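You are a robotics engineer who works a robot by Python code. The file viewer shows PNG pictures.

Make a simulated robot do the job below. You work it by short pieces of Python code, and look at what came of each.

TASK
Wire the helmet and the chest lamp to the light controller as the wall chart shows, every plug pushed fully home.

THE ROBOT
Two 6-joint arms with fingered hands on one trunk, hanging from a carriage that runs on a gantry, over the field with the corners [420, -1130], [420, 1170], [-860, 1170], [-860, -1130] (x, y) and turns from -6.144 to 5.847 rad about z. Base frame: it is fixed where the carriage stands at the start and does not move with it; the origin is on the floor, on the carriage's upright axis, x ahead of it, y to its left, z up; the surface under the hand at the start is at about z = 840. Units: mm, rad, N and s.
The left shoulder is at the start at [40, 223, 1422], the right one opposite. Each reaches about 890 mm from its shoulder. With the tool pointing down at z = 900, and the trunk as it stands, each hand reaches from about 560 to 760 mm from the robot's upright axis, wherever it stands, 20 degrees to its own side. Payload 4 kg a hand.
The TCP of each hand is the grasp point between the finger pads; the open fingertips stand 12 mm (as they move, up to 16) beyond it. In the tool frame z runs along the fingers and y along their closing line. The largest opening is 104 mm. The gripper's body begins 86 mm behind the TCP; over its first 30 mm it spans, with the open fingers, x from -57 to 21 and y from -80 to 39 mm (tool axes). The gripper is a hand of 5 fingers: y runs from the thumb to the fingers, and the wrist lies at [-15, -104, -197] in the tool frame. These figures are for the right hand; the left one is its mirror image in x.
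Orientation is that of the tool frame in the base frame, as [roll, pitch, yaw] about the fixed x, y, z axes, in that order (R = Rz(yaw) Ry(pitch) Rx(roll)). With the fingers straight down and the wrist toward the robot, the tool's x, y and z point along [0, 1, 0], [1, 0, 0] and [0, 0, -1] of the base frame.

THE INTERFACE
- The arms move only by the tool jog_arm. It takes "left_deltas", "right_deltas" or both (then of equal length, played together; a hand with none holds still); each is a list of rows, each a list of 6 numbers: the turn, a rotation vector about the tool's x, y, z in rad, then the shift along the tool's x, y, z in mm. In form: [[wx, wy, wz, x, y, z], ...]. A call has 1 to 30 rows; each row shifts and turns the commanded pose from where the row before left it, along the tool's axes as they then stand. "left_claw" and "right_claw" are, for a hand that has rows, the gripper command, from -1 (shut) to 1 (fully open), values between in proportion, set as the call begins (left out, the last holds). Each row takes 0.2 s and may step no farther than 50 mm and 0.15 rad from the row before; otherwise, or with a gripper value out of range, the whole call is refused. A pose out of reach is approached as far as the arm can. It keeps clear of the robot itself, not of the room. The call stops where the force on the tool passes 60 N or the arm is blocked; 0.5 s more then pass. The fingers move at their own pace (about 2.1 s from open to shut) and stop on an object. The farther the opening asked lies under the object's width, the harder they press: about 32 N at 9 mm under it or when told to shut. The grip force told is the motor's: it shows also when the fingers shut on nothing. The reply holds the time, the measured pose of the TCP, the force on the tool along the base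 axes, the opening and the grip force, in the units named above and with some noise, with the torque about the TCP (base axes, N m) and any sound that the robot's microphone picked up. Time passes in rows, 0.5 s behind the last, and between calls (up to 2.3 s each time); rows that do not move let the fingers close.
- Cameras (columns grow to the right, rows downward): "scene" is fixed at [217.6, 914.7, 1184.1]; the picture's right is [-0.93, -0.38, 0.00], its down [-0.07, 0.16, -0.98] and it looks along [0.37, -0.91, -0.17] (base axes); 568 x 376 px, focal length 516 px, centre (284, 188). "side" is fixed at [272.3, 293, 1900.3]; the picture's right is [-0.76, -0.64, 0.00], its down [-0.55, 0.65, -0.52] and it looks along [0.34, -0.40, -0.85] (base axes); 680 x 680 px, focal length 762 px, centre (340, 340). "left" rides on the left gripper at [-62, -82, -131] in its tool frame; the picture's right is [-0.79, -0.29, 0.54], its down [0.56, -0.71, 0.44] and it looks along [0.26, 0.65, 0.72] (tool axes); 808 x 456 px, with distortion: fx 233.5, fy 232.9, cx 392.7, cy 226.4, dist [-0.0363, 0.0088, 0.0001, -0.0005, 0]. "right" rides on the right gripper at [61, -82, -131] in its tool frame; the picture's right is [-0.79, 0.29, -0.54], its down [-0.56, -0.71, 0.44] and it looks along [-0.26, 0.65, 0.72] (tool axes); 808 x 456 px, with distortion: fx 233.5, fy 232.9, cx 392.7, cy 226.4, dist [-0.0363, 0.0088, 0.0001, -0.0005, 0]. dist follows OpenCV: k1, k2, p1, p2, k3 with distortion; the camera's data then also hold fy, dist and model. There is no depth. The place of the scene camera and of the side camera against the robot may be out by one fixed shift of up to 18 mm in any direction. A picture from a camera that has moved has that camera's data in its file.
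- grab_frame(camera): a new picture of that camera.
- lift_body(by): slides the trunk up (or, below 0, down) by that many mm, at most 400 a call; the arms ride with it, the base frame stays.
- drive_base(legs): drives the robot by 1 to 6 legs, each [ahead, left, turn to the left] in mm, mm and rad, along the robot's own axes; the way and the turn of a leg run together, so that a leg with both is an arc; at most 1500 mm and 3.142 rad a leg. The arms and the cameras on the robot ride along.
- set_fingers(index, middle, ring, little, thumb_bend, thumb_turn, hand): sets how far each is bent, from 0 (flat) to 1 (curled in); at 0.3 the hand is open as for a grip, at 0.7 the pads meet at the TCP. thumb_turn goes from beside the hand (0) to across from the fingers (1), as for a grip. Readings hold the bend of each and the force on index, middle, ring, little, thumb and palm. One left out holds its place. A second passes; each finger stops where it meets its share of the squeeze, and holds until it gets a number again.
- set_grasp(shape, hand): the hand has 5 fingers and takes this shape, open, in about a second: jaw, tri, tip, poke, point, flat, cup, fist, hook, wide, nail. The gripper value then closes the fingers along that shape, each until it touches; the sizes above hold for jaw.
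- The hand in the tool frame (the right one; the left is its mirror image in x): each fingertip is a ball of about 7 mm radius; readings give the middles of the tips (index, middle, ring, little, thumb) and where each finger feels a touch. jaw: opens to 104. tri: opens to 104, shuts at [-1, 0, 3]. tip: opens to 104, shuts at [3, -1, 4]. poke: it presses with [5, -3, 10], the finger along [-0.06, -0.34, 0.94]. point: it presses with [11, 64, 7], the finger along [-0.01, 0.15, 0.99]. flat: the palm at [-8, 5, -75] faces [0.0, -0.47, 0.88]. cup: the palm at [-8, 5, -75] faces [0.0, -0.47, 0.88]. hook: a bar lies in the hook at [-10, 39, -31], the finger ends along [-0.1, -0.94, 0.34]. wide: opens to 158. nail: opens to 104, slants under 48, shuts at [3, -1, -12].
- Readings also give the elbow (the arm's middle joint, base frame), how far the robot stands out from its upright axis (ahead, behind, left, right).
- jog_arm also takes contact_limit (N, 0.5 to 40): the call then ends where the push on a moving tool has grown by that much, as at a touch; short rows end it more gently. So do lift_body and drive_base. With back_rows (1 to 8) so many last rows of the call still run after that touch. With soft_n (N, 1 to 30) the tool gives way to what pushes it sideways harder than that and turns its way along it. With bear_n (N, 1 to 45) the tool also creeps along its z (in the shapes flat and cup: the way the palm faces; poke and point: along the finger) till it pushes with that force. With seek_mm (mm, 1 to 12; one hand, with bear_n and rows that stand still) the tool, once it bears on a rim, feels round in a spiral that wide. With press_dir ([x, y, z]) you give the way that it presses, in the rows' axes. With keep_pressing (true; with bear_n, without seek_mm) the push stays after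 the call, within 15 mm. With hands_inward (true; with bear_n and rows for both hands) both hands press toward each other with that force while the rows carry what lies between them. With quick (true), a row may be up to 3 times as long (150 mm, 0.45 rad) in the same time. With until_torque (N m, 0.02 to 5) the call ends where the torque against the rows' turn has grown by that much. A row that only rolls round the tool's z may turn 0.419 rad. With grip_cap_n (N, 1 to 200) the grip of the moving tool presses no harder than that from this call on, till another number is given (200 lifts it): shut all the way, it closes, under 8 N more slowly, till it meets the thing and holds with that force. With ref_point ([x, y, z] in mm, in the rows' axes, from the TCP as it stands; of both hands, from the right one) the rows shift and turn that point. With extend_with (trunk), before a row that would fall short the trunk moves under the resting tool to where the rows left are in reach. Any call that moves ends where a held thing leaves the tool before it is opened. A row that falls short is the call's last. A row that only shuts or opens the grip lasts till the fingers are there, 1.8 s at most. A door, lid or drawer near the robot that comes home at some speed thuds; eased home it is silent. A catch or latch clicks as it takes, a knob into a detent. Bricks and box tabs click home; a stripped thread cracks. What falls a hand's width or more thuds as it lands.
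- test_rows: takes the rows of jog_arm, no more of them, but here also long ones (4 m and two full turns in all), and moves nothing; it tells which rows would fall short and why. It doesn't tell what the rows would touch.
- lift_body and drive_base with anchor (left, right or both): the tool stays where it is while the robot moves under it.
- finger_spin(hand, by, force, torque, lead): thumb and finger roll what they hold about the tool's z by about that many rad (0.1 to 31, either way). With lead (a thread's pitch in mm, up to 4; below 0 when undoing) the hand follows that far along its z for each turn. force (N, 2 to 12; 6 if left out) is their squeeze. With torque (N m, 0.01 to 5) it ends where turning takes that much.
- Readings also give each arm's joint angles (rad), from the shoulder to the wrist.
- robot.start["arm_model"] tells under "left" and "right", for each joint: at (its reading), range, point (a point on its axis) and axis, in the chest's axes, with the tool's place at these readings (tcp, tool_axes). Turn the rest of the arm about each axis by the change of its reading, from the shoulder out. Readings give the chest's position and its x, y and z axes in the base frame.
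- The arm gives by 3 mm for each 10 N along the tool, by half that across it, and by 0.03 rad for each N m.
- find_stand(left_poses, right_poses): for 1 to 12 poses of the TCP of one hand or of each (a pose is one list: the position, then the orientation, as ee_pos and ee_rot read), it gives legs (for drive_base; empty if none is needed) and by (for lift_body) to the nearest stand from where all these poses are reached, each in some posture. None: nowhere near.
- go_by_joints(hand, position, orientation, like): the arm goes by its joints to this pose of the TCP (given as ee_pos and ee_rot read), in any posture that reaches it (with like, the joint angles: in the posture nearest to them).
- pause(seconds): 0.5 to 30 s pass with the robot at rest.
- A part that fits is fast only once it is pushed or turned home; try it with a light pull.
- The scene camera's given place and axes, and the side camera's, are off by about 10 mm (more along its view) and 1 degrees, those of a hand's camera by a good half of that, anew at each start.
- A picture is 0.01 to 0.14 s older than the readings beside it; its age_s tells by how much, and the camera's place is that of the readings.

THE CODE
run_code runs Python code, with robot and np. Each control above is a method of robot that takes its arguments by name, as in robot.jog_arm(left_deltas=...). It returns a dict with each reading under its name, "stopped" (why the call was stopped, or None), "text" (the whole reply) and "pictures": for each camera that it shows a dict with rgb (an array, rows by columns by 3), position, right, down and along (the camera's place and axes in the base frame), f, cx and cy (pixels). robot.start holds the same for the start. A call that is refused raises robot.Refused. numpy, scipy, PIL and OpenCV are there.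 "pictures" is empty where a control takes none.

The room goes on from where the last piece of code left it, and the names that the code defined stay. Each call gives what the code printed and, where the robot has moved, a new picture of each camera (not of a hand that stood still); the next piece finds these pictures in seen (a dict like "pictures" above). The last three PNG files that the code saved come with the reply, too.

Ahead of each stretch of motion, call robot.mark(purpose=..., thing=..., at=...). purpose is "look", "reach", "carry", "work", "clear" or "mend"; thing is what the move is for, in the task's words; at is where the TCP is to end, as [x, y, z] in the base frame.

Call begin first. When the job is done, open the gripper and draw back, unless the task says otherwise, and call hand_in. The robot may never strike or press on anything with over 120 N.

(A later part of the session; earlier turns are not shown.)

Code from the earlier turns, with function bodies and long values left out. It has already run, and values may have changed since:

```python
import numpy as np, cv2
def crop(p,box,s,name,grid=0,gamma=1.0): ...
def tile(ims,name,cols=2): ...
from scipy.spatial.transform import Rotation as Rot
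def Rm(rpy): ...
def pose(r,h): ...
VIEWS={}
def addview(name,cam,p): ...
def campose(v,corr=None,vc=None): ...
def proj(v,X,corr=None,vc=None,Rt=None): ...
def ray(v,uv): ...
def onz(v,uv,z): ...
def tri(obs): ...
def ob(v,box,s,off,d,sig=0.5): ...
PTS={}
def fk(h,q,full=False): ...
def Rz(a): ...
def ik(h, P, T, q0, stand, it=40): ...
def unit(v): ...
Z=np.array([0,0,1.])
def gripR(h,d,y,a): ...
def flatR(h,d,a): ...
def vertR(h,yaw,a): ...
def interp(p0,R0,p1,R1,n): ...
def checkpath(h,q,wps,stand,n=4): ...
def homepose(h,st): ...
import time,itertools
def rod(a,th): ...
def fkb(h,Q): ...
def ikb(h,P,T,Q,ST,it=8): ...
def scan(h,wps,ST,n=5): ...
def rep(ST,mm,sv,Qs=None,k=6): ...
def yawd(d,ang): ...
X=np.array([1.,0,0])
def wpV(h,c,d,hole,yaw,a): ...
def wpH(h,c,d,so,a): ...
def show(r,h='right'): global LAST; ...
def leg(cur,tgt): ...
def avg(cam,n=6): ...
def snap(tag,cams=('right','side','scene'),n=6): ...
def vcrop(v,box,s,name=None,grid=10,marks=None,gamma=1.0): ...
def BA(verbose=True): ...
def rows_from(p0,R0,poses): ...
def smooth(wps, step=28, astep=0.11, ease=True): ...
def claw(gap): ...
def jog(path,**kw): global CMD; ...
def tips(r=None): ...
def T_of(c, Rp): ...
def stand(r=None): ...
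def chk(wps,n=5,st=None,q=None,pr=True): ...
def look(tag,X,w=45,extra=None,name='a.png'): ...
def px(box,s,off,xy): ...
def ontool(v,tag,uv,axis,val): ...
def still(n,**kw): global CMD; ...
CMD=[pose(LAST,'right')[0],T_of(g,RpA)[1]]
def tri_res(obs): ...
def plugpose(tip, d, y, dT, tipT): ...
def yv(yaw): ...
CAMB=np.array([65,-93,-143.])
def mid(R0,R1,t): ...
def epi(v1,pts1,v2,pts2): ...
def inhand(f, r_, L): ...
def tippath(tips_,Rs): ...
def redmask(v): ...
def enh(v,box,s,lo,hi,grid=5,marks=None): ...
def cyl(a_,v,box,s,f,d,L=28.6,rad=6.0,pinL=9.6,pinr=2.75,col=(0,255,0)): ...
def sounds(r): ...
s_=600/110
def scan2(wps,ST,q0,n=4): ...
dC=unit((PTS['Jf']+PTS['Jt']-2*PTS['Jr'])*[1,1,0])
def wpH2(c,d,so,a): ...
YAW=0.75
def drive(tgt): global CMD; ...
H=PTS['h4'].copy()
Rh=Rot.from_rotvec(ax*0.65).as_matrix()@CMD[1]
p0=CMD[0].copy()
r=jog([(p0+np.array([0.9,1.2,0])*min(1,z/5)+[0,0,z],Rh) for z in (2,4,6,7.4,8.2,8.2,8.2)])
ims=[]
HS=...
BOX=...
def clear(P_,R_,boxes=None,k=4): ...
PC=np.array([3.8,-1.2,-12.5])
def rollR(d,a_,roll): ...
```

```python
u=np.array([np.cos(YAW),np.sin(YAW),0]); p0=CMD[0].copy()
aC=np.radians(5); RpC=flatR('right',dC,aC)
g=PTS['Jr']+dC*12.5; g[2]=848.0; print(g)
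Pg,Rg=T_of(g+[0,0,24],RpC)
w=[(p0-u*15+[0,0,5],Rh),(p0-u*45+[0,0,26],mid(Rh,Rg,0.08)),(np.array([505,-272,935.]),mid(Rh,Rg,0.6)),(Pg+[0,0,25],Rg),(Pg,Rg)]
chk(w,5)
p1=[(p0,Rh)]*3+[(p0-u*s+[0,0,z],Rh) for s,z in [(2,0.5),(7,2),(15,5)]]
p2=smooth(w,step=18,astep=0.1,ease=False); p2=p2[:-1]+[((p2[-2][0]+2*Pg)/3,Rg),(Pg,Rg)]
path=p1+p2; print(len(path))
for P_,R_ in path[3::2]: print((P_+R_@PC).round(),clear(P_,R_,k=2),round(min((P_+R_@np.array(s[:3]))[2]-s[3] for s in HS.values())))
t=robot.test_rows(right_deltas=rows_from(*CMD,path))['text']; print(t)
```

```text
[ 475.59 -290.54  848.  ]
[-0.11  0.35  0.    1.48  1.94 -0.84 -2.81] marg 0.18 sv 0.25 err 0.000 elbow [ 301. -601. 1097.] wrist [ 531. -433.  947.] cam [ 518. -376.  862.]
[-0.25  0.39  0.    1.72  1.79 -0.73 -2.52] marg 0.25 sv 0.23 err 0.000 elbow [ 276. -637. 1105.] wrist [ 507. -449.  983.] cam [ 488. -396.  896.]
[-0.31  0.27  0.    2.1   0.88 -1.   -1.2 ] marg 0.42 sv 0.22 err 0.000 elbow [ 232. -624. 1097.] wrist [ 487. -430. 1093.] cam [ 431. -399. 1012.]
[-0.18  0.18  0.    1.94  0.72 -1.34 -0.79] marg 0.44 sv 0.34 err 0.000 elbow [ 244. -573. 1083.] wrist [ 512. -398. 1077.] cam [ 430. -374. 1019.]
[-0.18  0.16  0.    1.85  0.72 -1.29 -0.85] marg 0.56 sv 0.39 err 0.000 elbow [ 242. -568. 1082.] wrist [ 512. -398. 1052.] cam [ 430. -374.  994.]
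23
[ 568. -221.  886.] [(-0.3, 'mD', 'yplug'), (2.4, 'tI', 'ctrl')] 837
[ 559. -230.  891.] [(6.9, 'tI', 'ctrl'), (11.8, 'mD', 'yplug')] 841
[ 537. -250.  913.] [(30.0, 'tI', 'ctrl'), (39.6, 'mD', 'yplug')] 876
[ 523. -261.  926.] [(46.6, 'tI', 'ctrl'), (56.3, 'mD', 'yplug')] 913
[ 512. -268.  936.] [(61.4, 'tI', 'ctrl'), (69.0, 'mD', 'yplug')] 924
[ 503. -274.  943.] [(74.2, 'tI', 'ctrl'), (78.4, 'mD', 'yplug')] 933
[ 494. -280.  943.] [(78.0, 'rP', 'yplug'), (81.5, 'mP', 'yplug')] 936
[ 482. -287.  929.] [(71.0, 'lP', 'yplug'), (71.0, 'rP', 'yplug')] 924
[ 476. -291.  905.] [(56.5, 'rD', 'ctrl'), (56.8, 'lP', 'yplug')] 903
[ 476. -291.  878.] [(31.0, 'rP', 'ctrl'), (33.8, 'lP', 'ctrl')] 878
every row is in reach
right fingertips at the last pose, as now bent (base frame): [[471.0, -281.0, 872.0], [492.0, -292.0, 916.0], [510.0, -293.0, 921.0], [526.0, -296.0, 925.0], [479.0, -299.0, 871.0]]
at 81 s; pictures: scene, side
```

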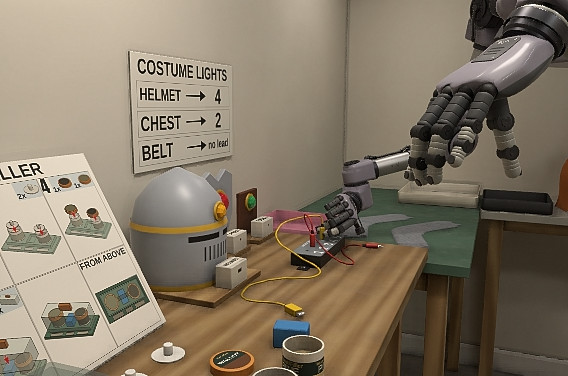

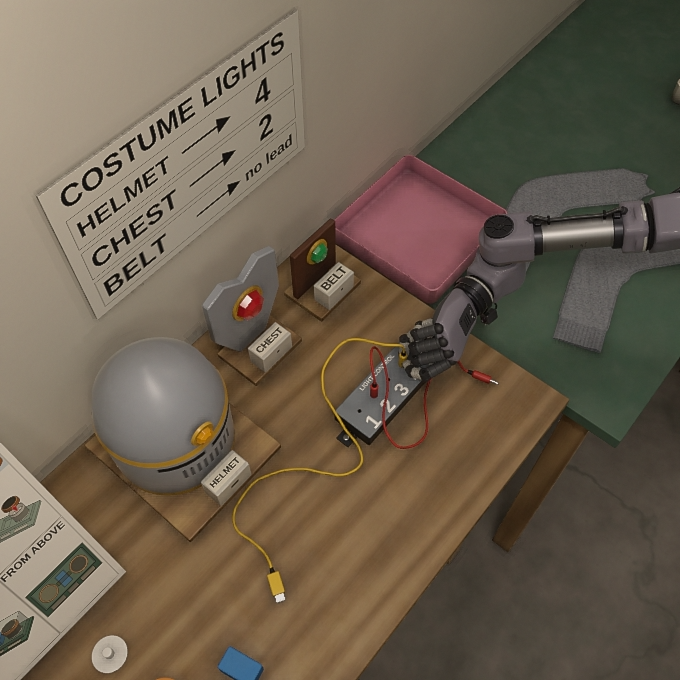

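```python
robot.mark(purpose='clear',thing='barrel plug of the yellow helmet lead',at=path[8][0].round().tolist())
r=jog(path[:9],right_claw=claw(21))
snap(31)
if not r['stopped']:
    robot.mark(purpose='reach',thing='jack plug of the red chest lamp lead',at=T_of(g,RpC)[0].round().tolist())
    r=jog(path[9:],grip_cap_n=8)
print(tips())
snap(32); look(32,g+[0,0,10],55,{k:PTS[k] for k in ['Jr','Jf','Jt']})
tile([enh('right31',(310,235,410,335),6,20,190,10,{k:PTS[k] for k in ['h2','h4','h5']}),cyl(enh('scene32',(308,216,336,244),21,15,190),'scene32',(308,216,336,244),21,H,-Z)],'b.png')
```

```text
stopped: None t 84.6
  right_ee_pos [535.9, -246.2, 917.3]
  right_ee_rot [2.607, 0.89, -2.933]
  right_wrist_force [-0.1, -1.0, 0.7]
  right_wrist_torque [-0.02, 0.0, 0.03]
  right_finger_gap 21.2
  right_finger_force 0.2
  right_shape nail
  right_bend [0.72, 0.93, 0.95, 0.96, 0.5, 1.0]
  right_finger forces [0.0, 0.0, 0.0, 0.1, 0.1, 0.1]
  right_fingertips [[6.8, 17.2, -10.8], [-10.2, -4.3, -46.7], [-26.5, -7.1, -56.6], [-42.1, -10.1, -61.8], [-0.2, -18.7, -13.1]]
  right_joint angles [-0.291, 0.384, 0.0, 1.819, 1.63, -0.695, -2.297]
  right_elbow [263.9, -643.5, 1105.5]
  right joints allow a turn about the tool's z of [0.873, -1.396]
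  robot x, y, heading [54.8, -358.1, 0.698]
  chest position [54.1, -360.6, 1421.9]
  err vs goal [-2.17  0.15  1.36] [ 0.44 -2.   -2.62] mrad
stopped: None t 87.8
  right_ee_pos [477.4, -287.0, 859.6]
  right_ee_rot [3.116, -0.091, -3.138]
  right_wrist_force [0.4, -0.2, 0.4]
  right_wrist_torque [-0.02, -0.01, 0.02]
  right_finger_gap 21.2
  right_finger_force 0.0
  right_shape nail
  right_bend [0.72, 0.93, 0.95, 0.96, 0.5, 1.0]
  right_finger forces [0.0, 0.0, 0.0, 0.0, 0.0, 0.0]
  right_fingertips [[6.8, 17.2, -10.8], [-10.2, -4.3, -46.7], [-26.5, -7.1, -56.6], [-42.1, -10.1, -61.8], [-0.2, -18.7, -13.1]]
  right_joint angles [-0.178, 0.162, 0.0, 1.855, 0.719, -1.281, -0.85]
  right_elbow [241.0, -566.7, 1082.5]
  right joints allow a turn about the tool's z of [0.873, -1.222]
  robot x, y, heading [54.8, -358.1, 0.698]
  chest position [54.1, -360.4, 1421.9]
  err vs goal [-0.78  2.04  0.37] [ 2.63 -4.35 -0.97] mrad
[[ 471.59 -270.1   871.41]
 [ 491.81 -292.44  905.06]
 [ 508.95 -295.43  913.36]
 [ 524.96 -298.51  917.04]
 [ 478.81 -306.02  872.15]]
right32 (332, 214, 442, 324) 5.454545454545454
side32 (449, 340, 509, 400) 10.0
scene32 (339, 211, 399, 271) 10.0
at 88 s; pictures: scene, right, side, a.png, b.png
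```

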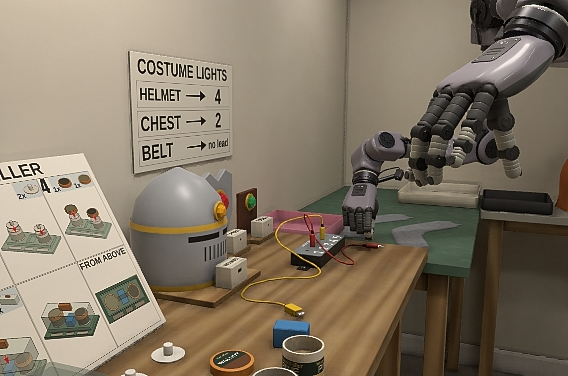

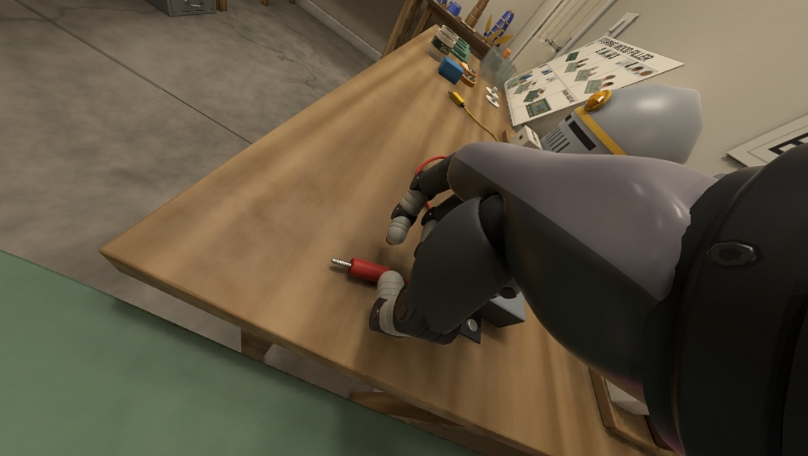

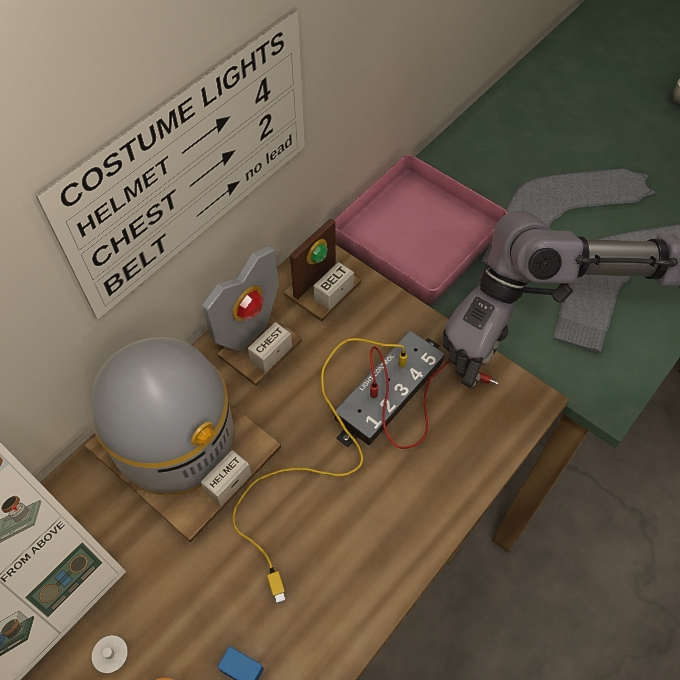

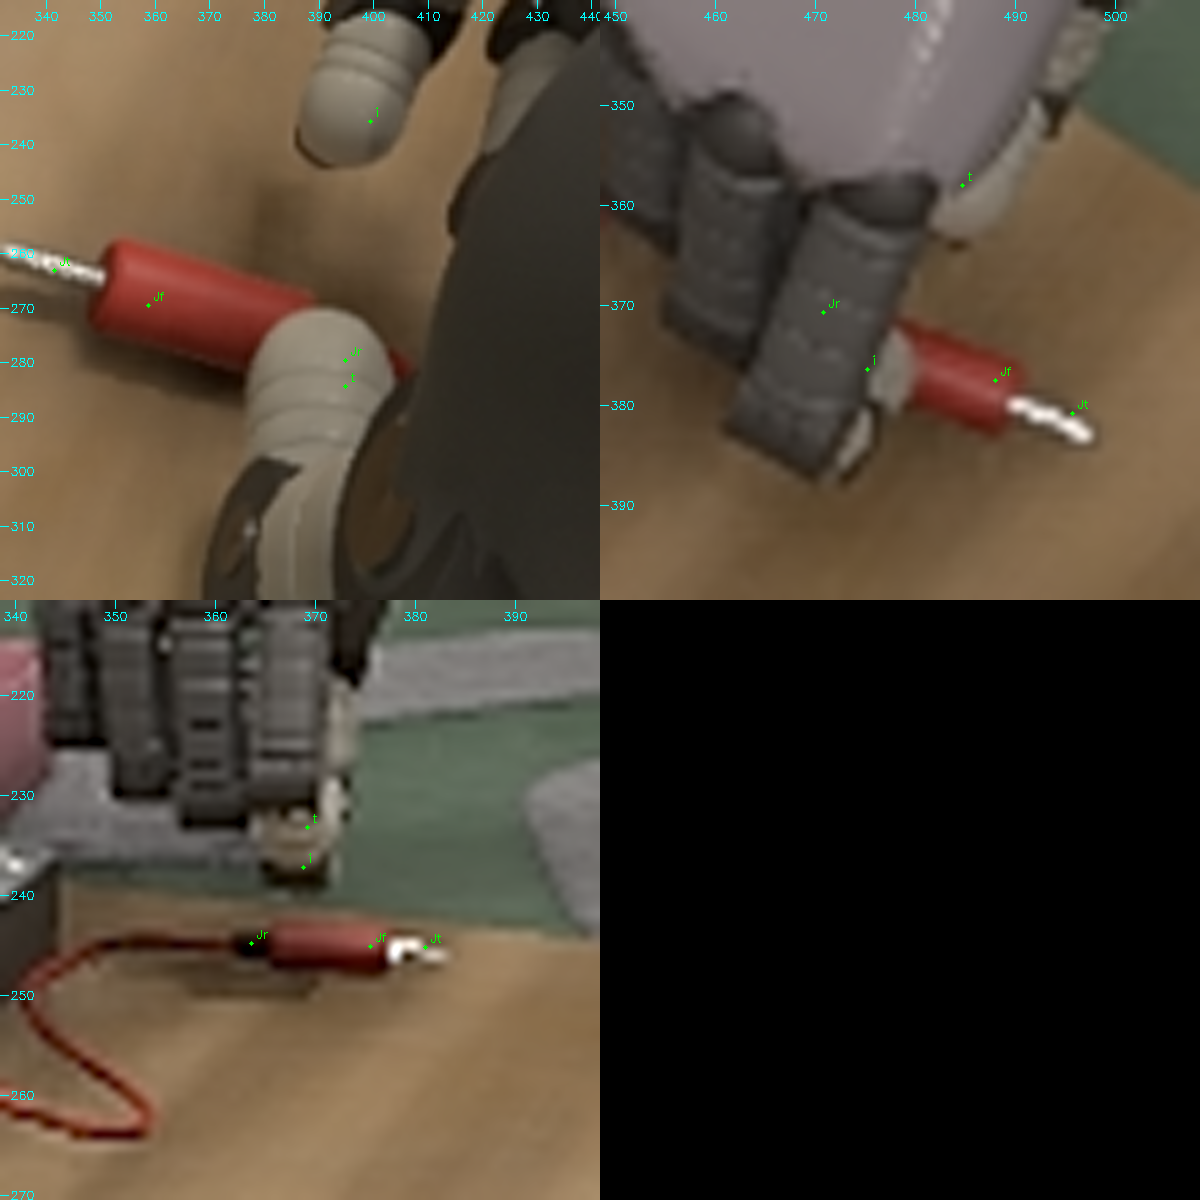

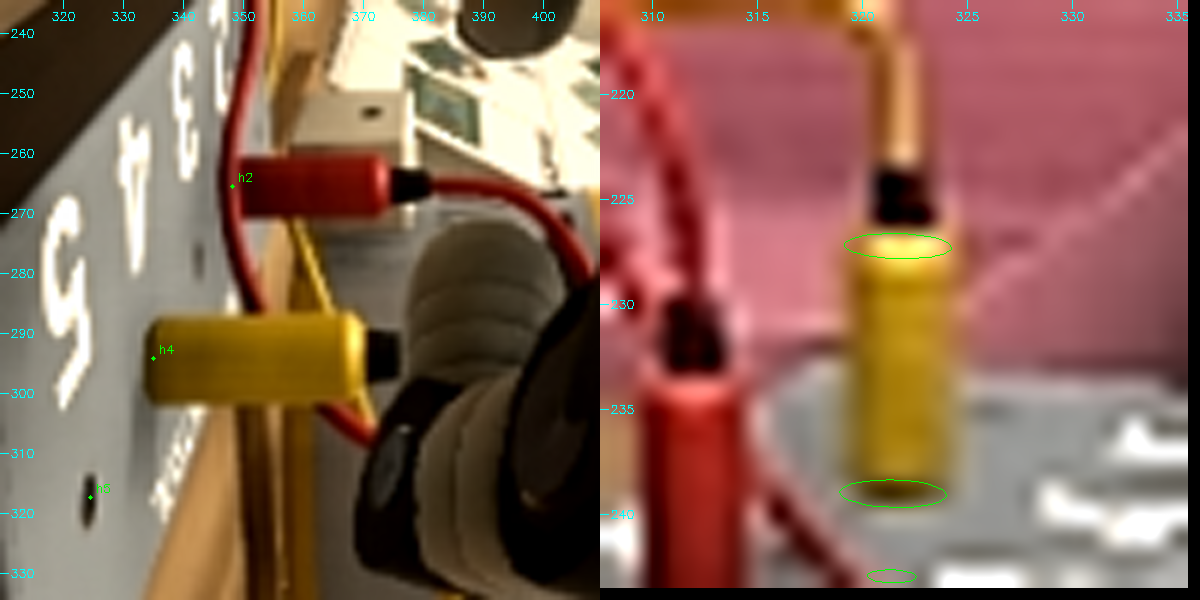

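```python
bR=(332,214);bS=(449,340);bC=(339,211)
Jf,e=tri_res([('right32',px(bR,s_,(0,0),(103,280))),('side32',px(bS,10,(600,0),(1012,400))),('scene32',px(bC,10,(0,600),(388,948)))]);print(Jf,e)
Jt,e=tri_res([('right32',px(bR,s_,(0,0),(-2,247))),('side32',px(bS,10,(600,0),(1094,438))),('scene32',px(bC,10,(0,600),(450,956)))]);print(Jt,e)
print(onz('side31',(472.5,372.5),846), onz('right32',px(bR,s_,(0,0),(250,320)),846),onz('right32',px(bR,s_,(0,0),(103,280)),846))
print('idx',tri_res([('right32',px(bR,s_,(0,0),(349,115))),('side32',px(bS,10,(600,0),(870,370)))]))
print('thumb',tri_res([('right32',px(bR,s_,(0,0),(320,378))),('side32',px(bS,10,(600,0),(968,190)))]))
dC=unit((Jt-Jf)*[1,1,0]); print(dC, unit(onz('right32',px(bR,s_,(0,0),(103,280)),846)-onz('right32',px(bR,s_,(0,0),(250,320)),846)))
for ad in (5,8,10,12):
    c_=Jf-dC*16.5; c_[2]=848; print(ad,c_,clear(*T_of(c_,flatR('right',dC,np.radians(ad))),k=2))
vcrop('side31',(455,355,505,395),16,'a.png',5)
```

```text
[ 454.9  -294.05  846.87] [[2.5, 0.4], [0.7, 0.2], [0.2, 0.2]]
[ 441.06 -296.98  846.11] [[1.9, 0.5], [0.8, 0.4], [-0.0, 0.1]]
[ 485.13 -287.24  846.  ] [ 473.29 -288.85  846.  ] [ 453.31 -294.24  846.  ]
idx (array([ 470.13, -270.35,  870.69]), [[1.6, 0.8], [0.6, 0.6]])
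thumb (array([ 476.93, -306.19,  871.34]), [[1.4, 0.7], [0.4, 0.5]])
[-0.98 -0.21 -0.  ] [-0.97 -0.26  0.  ]
5 [ 471.04 -290.64  848.  ] [(6.1, 'lP', 'ctrl'), (18.9, 'lD', 'ctrl')]
8 [ 471.04 -290.64  848.  ] [(2.8, 'lP', 'ctrl'), (17.5, 'lD', 'ctrl')]
10 [ 471.04 -290.64  848.  ] [(0.6, 'lP', 'ctrl'), (16.8, 'lD', 'ctrl')]
12 [ 471.04 -290.64  848.  ] [(-1.4, 'lP', 'ctrl'), (16.2, 'lD', 'ctrl')]
at 88 s; pictures: a.png
```

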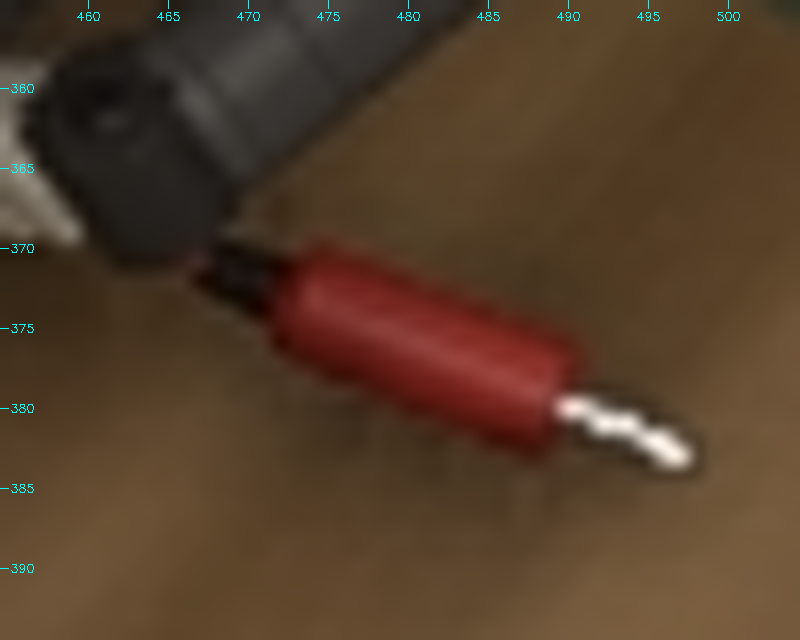

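```python
dC=unit([-0.973,-0.23,0]); aC=np.radians(6); RpC=flatR('right',dC,aC)
g=np.array([473.8,-292.3,848.])
g0=CMD[0]+CMD[1]@PC
path=[T_of(np.r_[(g0+(g-g0)*min(1,f))[:2],848+z],RpC) for f,z in [(0.3,20),(0.7,15),(1,10),(1,5),(1,2.5),(1,0.5),(1,-1),(1,-2),(1,-3),(1,-4)]]
r=jog(path,contact_limit=3); print(tips())
snap(33); look(33,g,50,name='a.png')
CMD[1]=T_of(g,RpC)[1]
if tips()[[0,4],2].mean()<849.5 and r['stopped']:
    r=still(4,right_claw=-1,grip_cap_n=8,bear_n=3,press_dir=(CMD[1].T@-Z).tolist())
    print(tips())
    snap(34); look(34,g,50,name='b.png')
```

```text
stopped: stopped in row 9 (right hand): the force on the tool changed by as much as was asked; the commanded pose now lies on the row's line, as far along as the tool got t 90.0
  right_ee_pos [474.5, -289.4, 835.2]
  right_ee_rot [3.123, -0.108, 3.136]
  right_wrist_force [0.0, 0.2, 1.1]
  right_wrist_torque [-0.01, -0.01, 0.01]
  right_finger_gap 21.6
  right_finger_force 0.1
  right_shape nail
  right_bend [0.72, 0.93, 0.95, 0.96, 0.5, 1.0]
  right_finger forces [0.0, 0.0, 0.0, 0.1, 1.0, 0.1]
  right_fingertips [[6.8, 17.2, -10.8], [-10.2, -4.3, -46.7], [-26.5, -7.1, -56.6], [-42.1, -10.1, -61.8], [0.3, -17.9, -12.4]]
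  right_touch [None, None, None, None, [-0.1, -19.4, -4.9]]
  right_joint angles [-0.169, 0.154, 0.0, 1.773, 0.726, -1.237, -0.887]
  right_elbow [241.7, -563.6, 1083.8]
  right joints allow a turn about the tool's z of [1.047, -1.396]
  robot x, y, heading [54.8, -358.1, 0.698]
  chest position [54.1, -360.5, 1421.9]
  stopped in row 9 (right hand) the force on the tool changed by as much as was asked; the commanded pose now lies on the row's line, as far along as the tool got
  err vs goal [-1.69  1.48  4.02] [-0.25 -4.32  1.33] mrad
[[ 469.03 -272.37  846.99]
 [ 489.64 -294.65  880.44]
 [ 506.89 -297.73  888.47]
 [ 522.93 -300.92  891.9 ]
 [ 475.4  -307.53  847.23]]
right33 (346, 210, 446, 310) 6.0
side33 (450, 343, 510, 403) 10.0
scene33 (340, 214, 400, 274) 10.0
stopped: None t 92.4
  right_ee_pos [473.3, -289.1, 833.7]
  right_ee_rot [3.122, -0.107, 3.133]
  right_wrist_force [-0.9, 0.0, 3.0]
  right_mean force [-0.67, -0.26, 3.18]
  right_wrist_torque [-0.03, 0.01, 0.01]
  right_finger_gap 8.0
  right_finger_force 7.9
  right_shape nail
  right_bend [0.75, 1.0, 1.0, 1.0, 0.5, 1.0]
  right_finger forces [6.4, 0.0, 0.1, 0.0, 8.5, 0.0]
  right_fingertips [[6.7, 8.2, -12.9], [-9.7, -1.9, -58.9], [-26.8, -4.4, -66.1], [-43.3, -8.4, -70.4], [0.8, -12.8, -14.5]]
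  right_touch [[5.5, 2.6, -12.8], None, None, None, [2.4, -9.7, -11.4]]
  right_joint angles [-0.169, 0.152, 0.0, 1.772, 0.726, -1.234, -0.888]
  right_elbow [241.7, -563.6, 1083.8]
  right joints allow a turn about the tool's z of [1.047, -1.396]
  robot x, y, heading [54.8, -358.1, 0.698]
  chest position [54.1, -360.5, 1421.9]
[[ 468.1  -281.11  847.4 ]
 [ 489.2  -292.29  891.18]
 [ 506.95 -295.08  896.46]
 [ 523.77 -299.31  898.9 ]
 [ 473.91 -302.19  847.95]]
right34 (347, 210, 447, 310) 6.0
side34 (450, 343, 510, 403) 10.0
scene34 (340, 214, 400, 274) 10.0
at 92 s; pictures: scene, right, side, a.png, b.png
```

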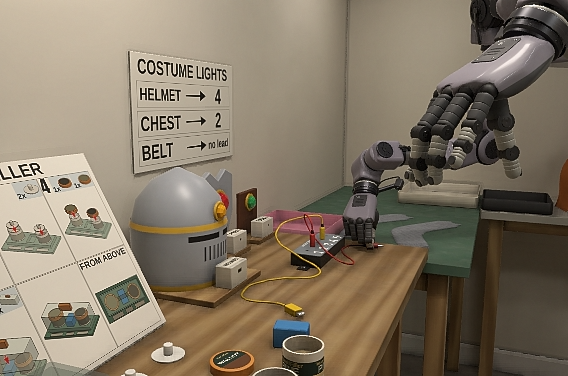

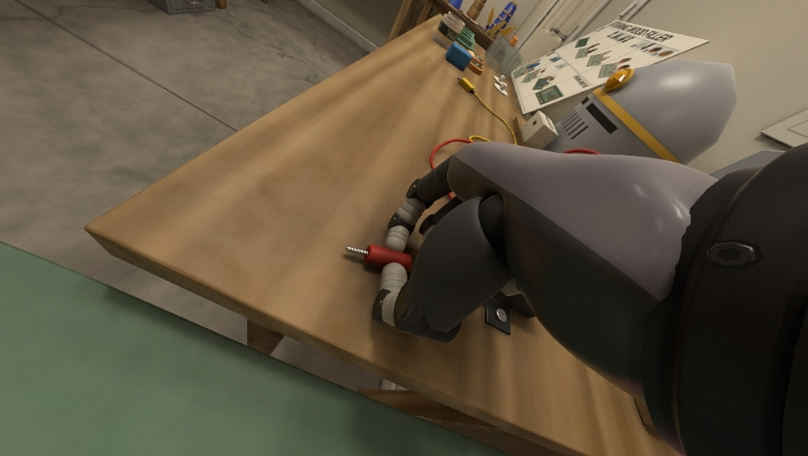

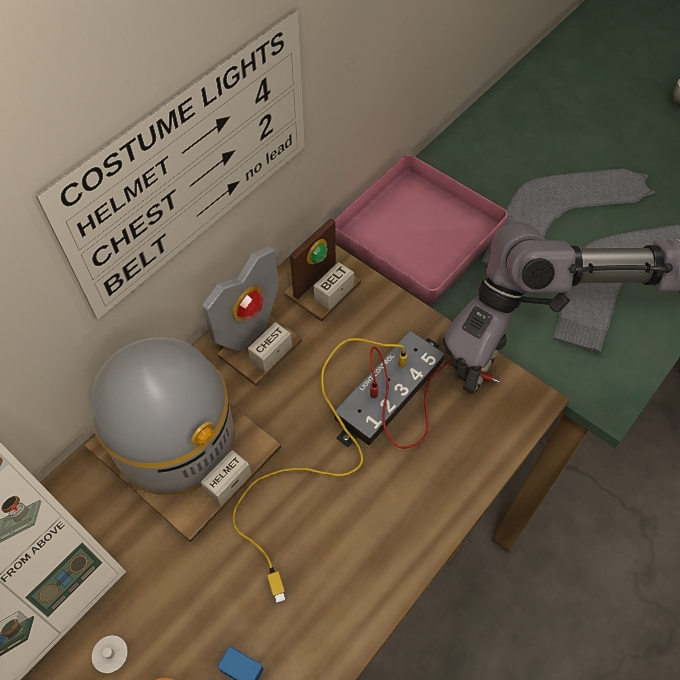

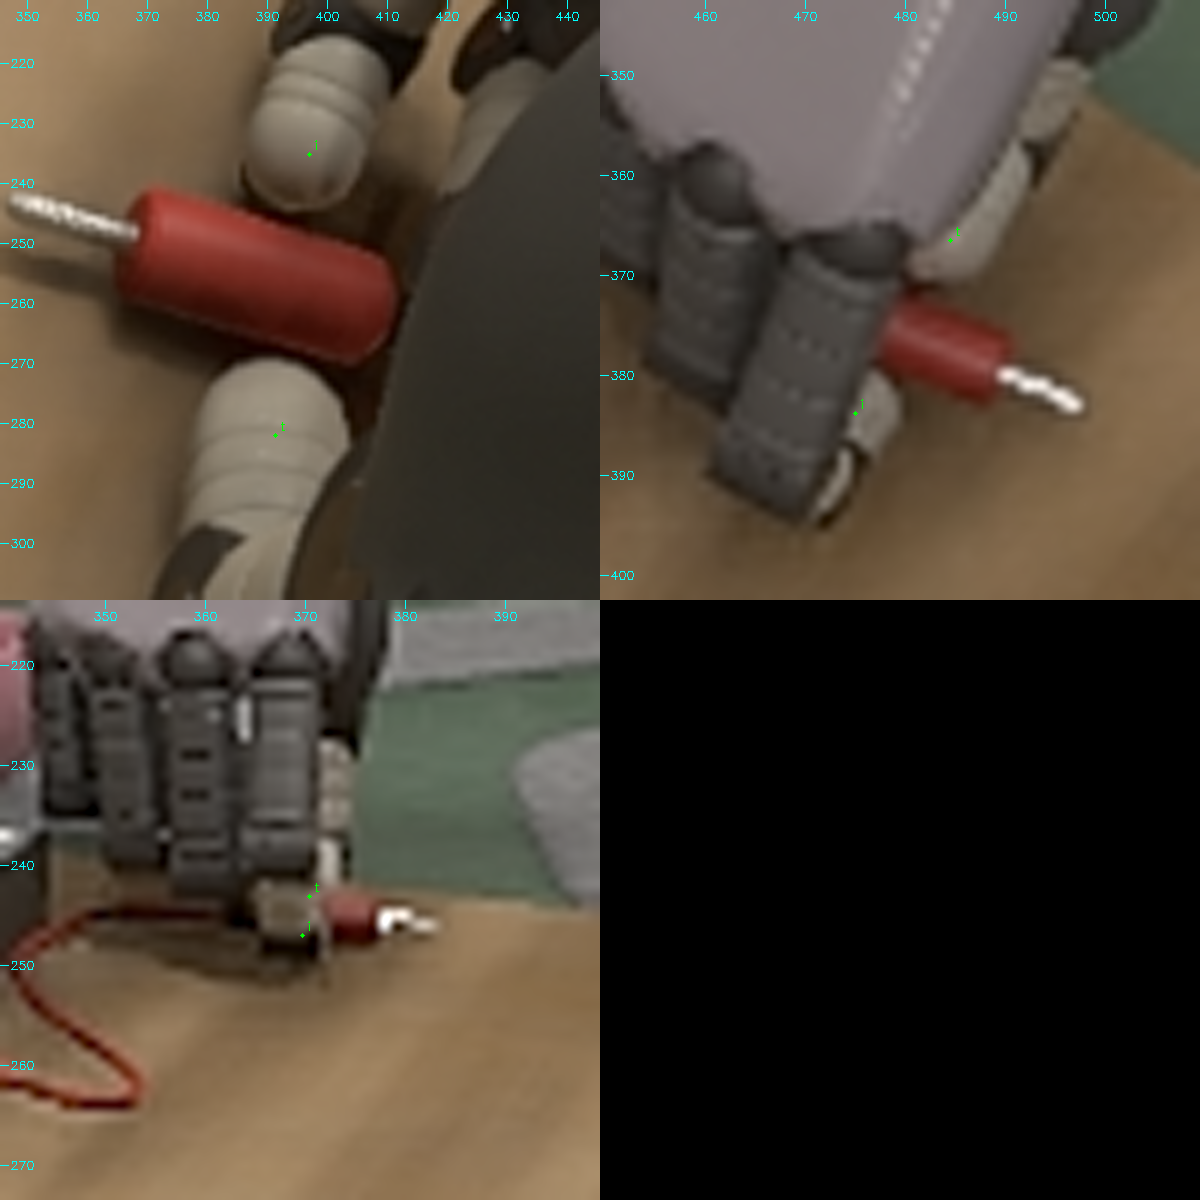

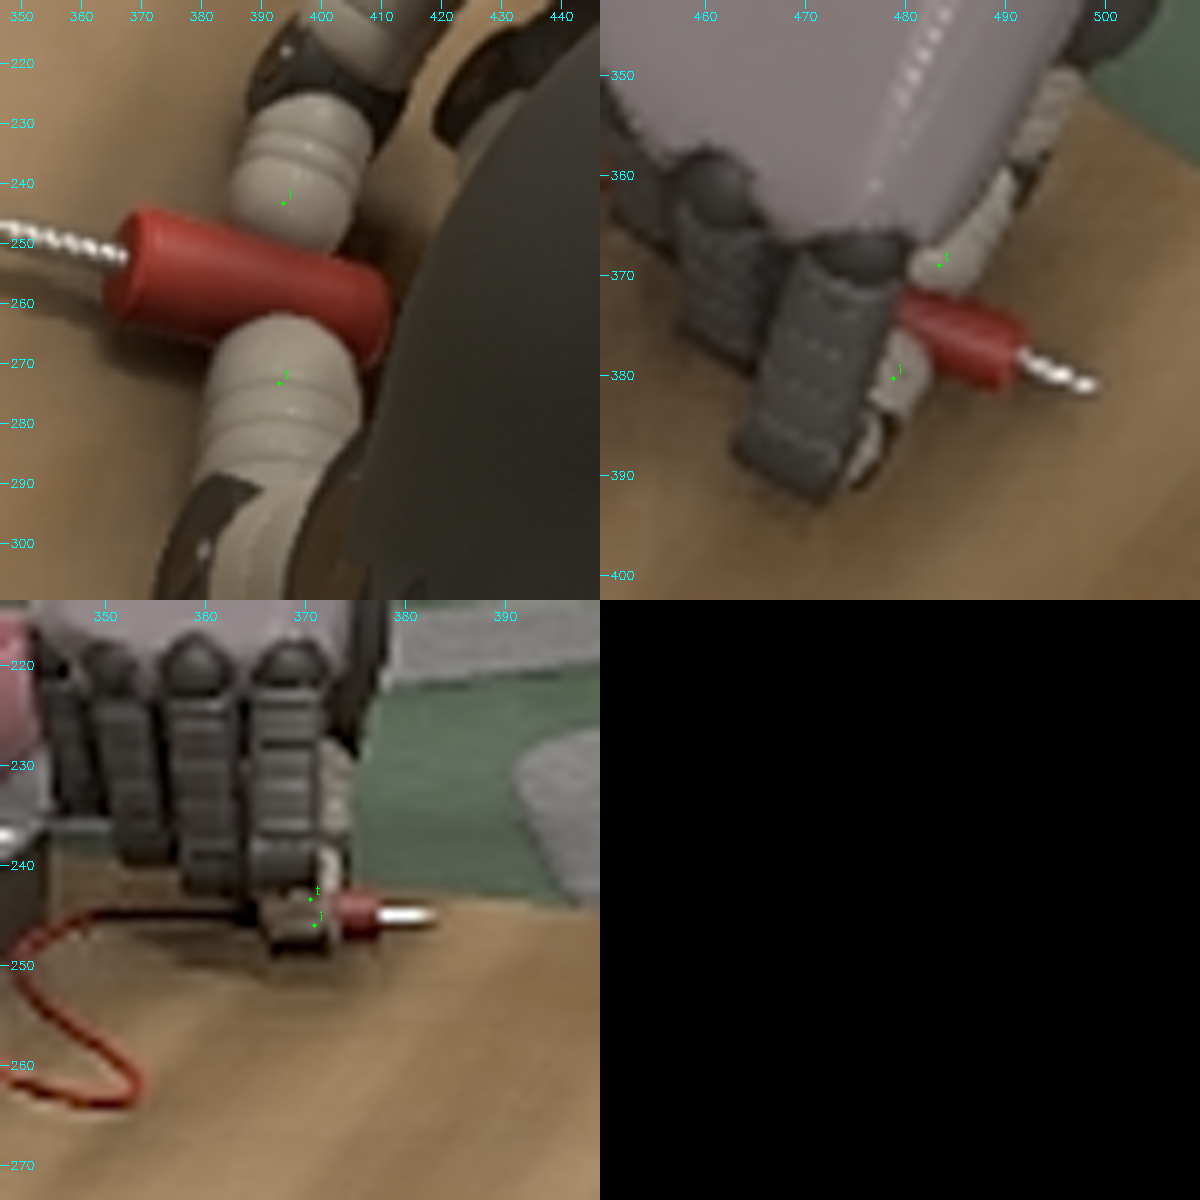

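```python
PC=np.array([3.6,-2.2,-13.0])
g=CMD[0]+CMD[1]@PC; print(g)
us=np.linspace(0,1,13)[1:]
path=[T_of(g+dC*32*min(1,(3*u_*u_-2*u_**3)*0.4+0.6*u_)+[0,0,0.7+0.7*u_],flatR('right',dC,np.radians(6+21*np.clip((u_-0.15)/0.85,0,1)))) for u_ in us]
for P_,R_ in path[::2]+path[-1:]: print((P_+R_@PC).round(1),clear(P_,R_,k=1))
chk([path[-1]])
robot.mark(purpose='carry',thing='jack plug of the red chest lamp lead',at=path[-1][0].round().tolist())
r=jog(path,contact_limit=6); print(tips())
snap(35); look(35,g+dC*32,50)
```

```text
[ 471.16 -291.53  846.98]
[ 469.4 -292.   847.7] [(6.1, 'lP', 'ctrl')]
[ 464.5 -293.1  847.9] [(7.7, 'lP', 'ctrl')]
[ 458.7 -294.5  848. ] [(10.2, 'lP', 'ctrl')]
[ 452.5 -295.9  848.1] [(14.6, 'lP', 'ctrl')]
[ 446.6 -297.3  848.2] [(17.7, 'lM', 'ctrl')]
[ 441.8 -298.5  848.3] [(13.6, 'lM', 'ctrl')]
[ 440.  -298.9  848.4] [(11.5, 'lM', 'ctrl')]
[-0.08  0.19  0.    1.65  0.9  -1.48 -0.72] marg 0.53 sv 0.42 err 0.000 elbow [ 272. -552. 1082.] wrist [ 540. -390. 1011.] cam [ 442. -370.  985.]
stopped: None t 95.3
  right_ee_pos [439.4, -297.2, 834.8]
  right_ee_rot [-3.067, -0.464, 3.106]
  right_wrist_force [0.5, 0.9, 3.1]
  right_wrist_torque [0.01, -0.04, 0.03]
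  right_finger_gap 7.2
  right_finger_force 7.9
  right_shape nail
  right_bend [0.75, 1.0, 1.0, 1.0, 0.5, 1.0]
  right_finger forces [5.0, 0.0, 0.0, 0.0, 6.8, 0.0]
  right_fingertips [[7.0, 7.4, -12.8], [-10.4, -3.1, -58.5], [-26.8, -4.2, -65.0], [-43.0, -7.1, -69.9], [0.0, -13.1, -13.7]]
  right_touch [[4.4, 3.2, -13.3], None, None, None, [0.6, -7.0, -10.5]]
  right_joint angles [-0.079, 0.192, 0.0, 1.648, 0.906, -1.475, -0.719]
  right_elbow [275.1, -550.3, 1087.3]
  right joints allow a turn about the tool's z of [1.222, -1.047]
  robot x, y, heading [54.8, -358.1, 0.698]
  chest position [54.3, -360.4, 1421.9]
  err vs goal [ 2.04  0.4  -0.23] [ 1.46 -3.52 -1.83] mrad
[[ 438.9  -288.84  848.85]
 [ 474.93 -297.2   882.52]
 [ 492.5  -298.43  881.05]
 [ 509.17 -301.56  878.37]
 [ 445.52 -309.47  847.89]]
right35 (340, 208, 440, 308) 6.0
side35 (470, 353, 530, 413) 10.0
scene35 (354, 216, 414, 276) 10.0
at 96 s; pictures: scene, right, side, a.png
```

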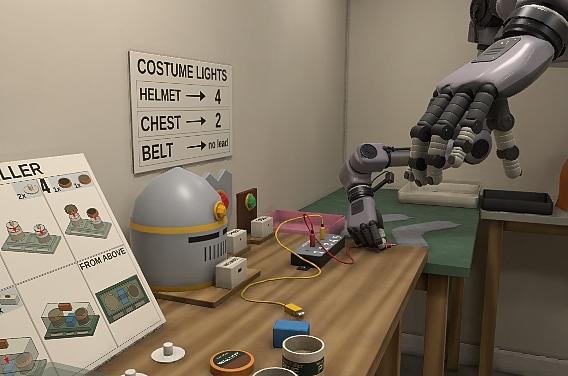

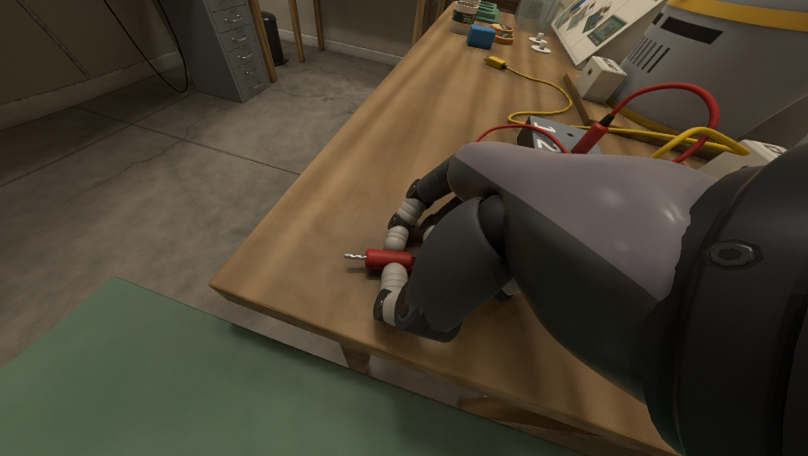

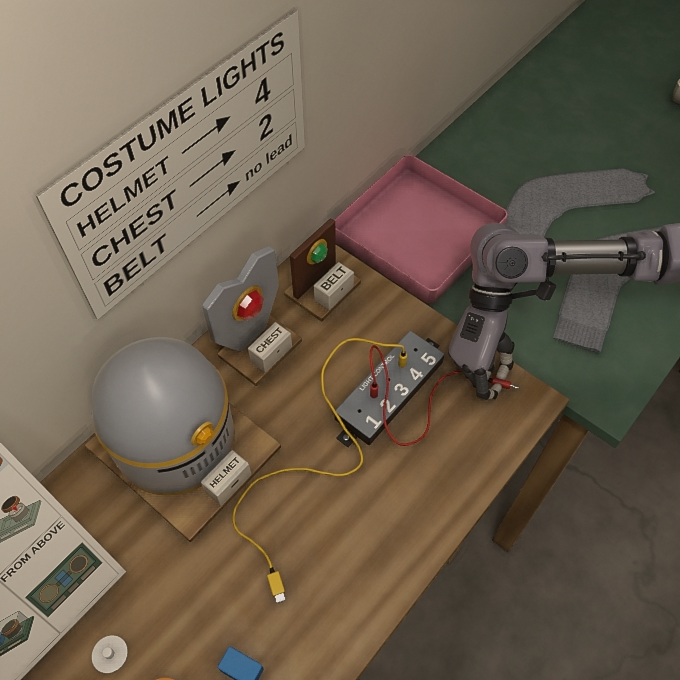

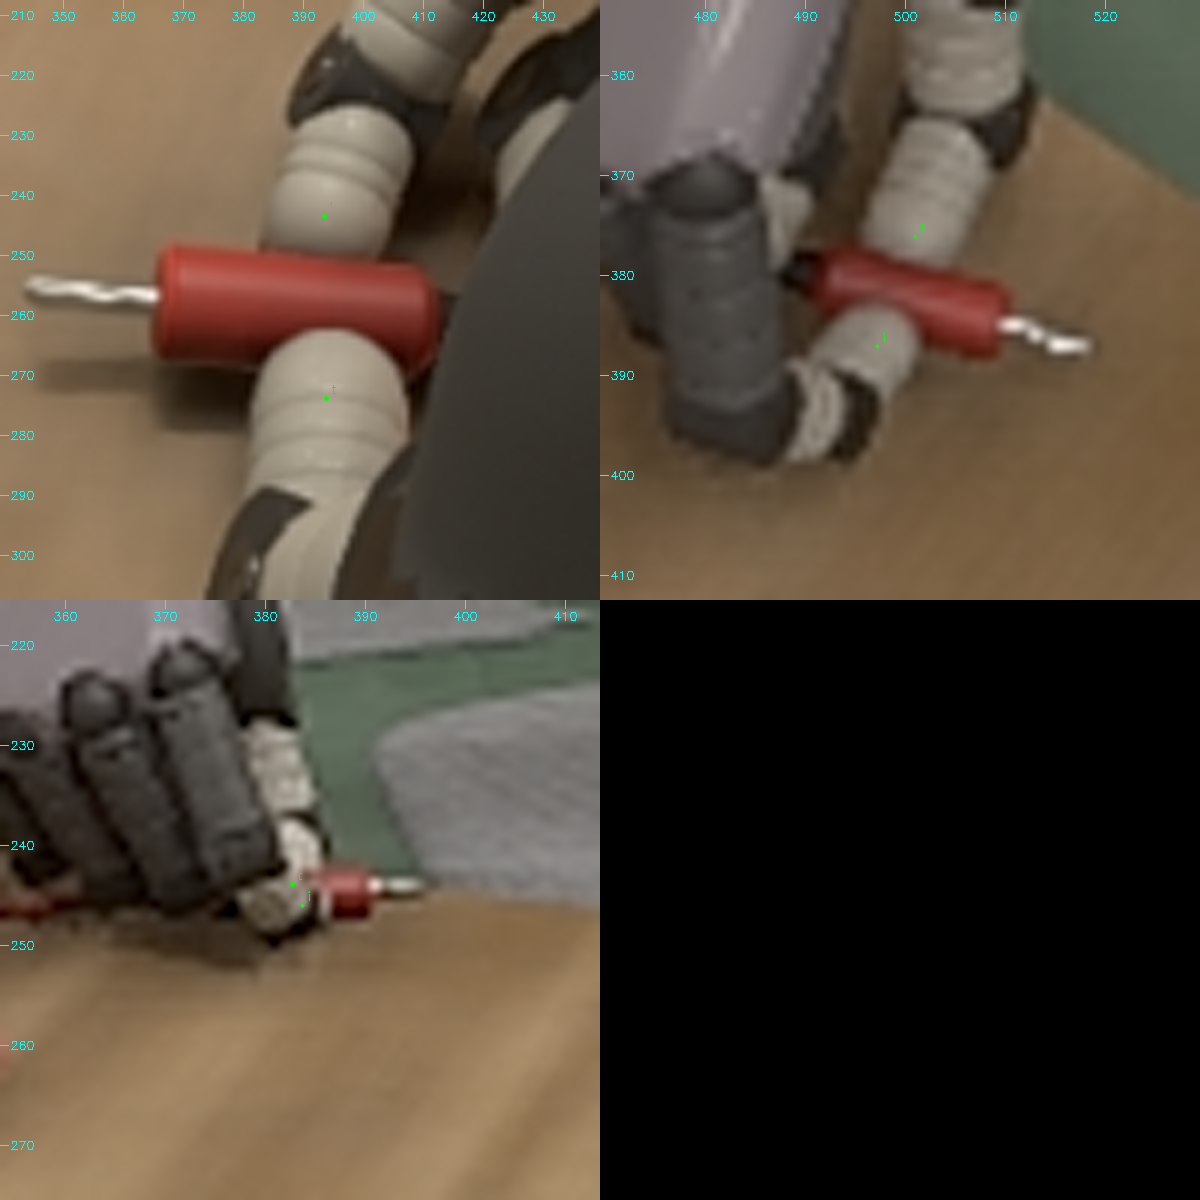

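```python
bR=(340,208);bS=(470,353);bC=(354,216)
ob('right35',bR,6,(0,0),dict(p35r=(425,318),p35f=(166,299),p35t=(24,287)),0.5)
ob('side35',bS,10,(600,0),dict(p35r=(820,277),p35f=(1003,323),p35t=(1092,350)),0.5)
ob('scene35',bC,10,(0,600),dict(p35f=(370,891),p35t=(430,886)),0.5)
BA(False)
Xr,Xf,Xt=PTS['p35r'],PTS['p35f'],PTS['p35t']; print(Xr,Xf,Xt,np.linalg.norm(Xf-Xr),np.linalg.norm(Xt-Xf),PTS['Cs'])
LJ=14.5
dT=CMD[1].T@unit(Xt-Xr); tipT=CMD[1].T@(Xt-CMD[0]); print(dT,tipT,np.degrees(np.arcsin(dT[2])))
CS=PTS['Cs'].copy()
YM=np.array([0,-1.,0])
Pe,Re=plugpose(CS+[LJ+3,0,0],X,YM,dT,tipT); print(Re,clear(Pe,Re),Pe+Re@CAMB)
yc=epi('side35',[(385,345),(360,340),(340,343),(326,358),(322,380),(328,403),(345,428),(358,448)],'scene35',[(322,216),(318,213),(310,212),(295,209),(282,212),(277,222),(281,235),(295,250),(310,262),(320,270)]); print(yc)
ST=np.array(list(itertools.product([0,40,80,120,160],range(-220,41,40),[0.4,0.5,0.6,0.7,0.8],[1422])),float)
Pm,Rm_=plugpose([500,-100,990],[0,1,0],X,dT,tipT)
o=scan2([(Pm,Rm_),plugpose([640,-100,985],unit([1,0.3,0]),YM,dT,tipT),plugpose(CS+[-25,0,0],X,YM,dT,tipT),(Pe,Re),(Pe+[-30,0,80],Re)],ST,LAST['right_joint angles'],6)
mm=np.minimum(o[0][3],np.min([x[0] for x in o[1:]],0)); sv=np.minimum(o[0][4],np.min([x[1] for x in o[1:]],0))
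for i in np.argsort(-np.minimum(mm,2*sv))[:10]:
    lh=Rz(ST[i,2])@np.array([591,426,0])+[ST[i,0],ST[i,1],1110]
    print(ST[i],round(mm[i],2),round(sv[i],2),o[3][2][i],'left hand in scene',proj('scene0',lh).round())
```

```text
[ 453.03 -294.93  846.1 ] [ 426.19 -304.59  849.6 ] [ 412.28 -309.13  850.93] 28.744240947583926 14.68773719096931 [ 731.4  -104.85  879.74]
[ 0.88 -0.33  0.34] [ 29.18 -12.59  -2.12] 20.172298668847578
[[ 0.88 -0.33  0.34]
 [-0.31 -0.94 -0.12]
 [ 0.37 -0.   -0.93]] [(-2.4, 'tI', 'cbox'), (12.3, 'cam', 'plateL'), (14.1, 'tM', 'cbox'), (15.0, 'iD', 'cbox')] [ 758.59  -22.98 1023.97]
[[ 591.54 -191.43  938.44    0.26]
 [ 622.2  -170.24  946.89    0.13]
 [ 663.4  -173.59  890.27    0.14]
 [ 649.42 -124.57  924.28    0.07]
 [ 617.09  -79.16  958.52    0.07]
 [ 582.65  -52.27  971.76    0.24]
 [ 571.18  -75.53  868.6     0.15]
 [ 540.32  -68.86  852.28    0.14]]
[  40.    20.     0.5 1422. ] 0.22 0.14 [ 0.67  0.05  0.    0.46 -0.65 -1.45  2.69] left hand in scene [202. 239.]
[  80.    20.     0.4 1422. ] 0.18 0.21 [ 0.58 -0.06  0.    0.6  -0.74 -1.5   2.65] left hand in scene [ 98. 211.]
[  80.   -20.     0.5 1422. ] 0.17 0.23 [ 0.55 -0.04  0.    0.66 -0.69 -1.57  2.69] left hand in scene [181. 218.]
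[  40.   -60.     0.6 1422. ] 0.17 0.08 [ 0.76  0.03  0.    0.29 -0.62 -1.46  2.82] left hand in scene [344. 230.]
[  80.    20.     0.5 1422. ] 0.16 0.26 [ 0.48  0.02  0.    0.79 -0.65 -1.58  2.63] left hand in scene [142. 232.]
[  40.   -20.     0.6 1422. ] 0.16 0.17 [ 0.62  0.08  0.    0.54 -0.59 -1.52  2.72] left hand in scene [324. 247.]
[  40.    20.     0.6 1422. ] 0.15 0.21 [ 0.53  0.14  0.    0.69 -0.54 -1.54  2.65] left hand in scene [296. 268.]
[ 120.    20.     0.5 1422. ] 0.13 0.25 [ 0.34 -0.01  0.    1.   -0.68 -1.65  2.6 ] left hand in scene [ 89. 225.]
[   0.   -20.     0.7 1422. ] 0.12 0.08 [ 0.72  0.2   0.    0.32 -0.51 -1.42  2.75] left hand in scene [562. 289.]
[  40.  -100.     0.7 1422. ] 0.11 0.1 [ 0.72  0.07  0.    0.35 -0.57 -1.51  2.85] left hand in scene [469. 235.]
at 96 s; pictures: none, as the robot has not moved
```

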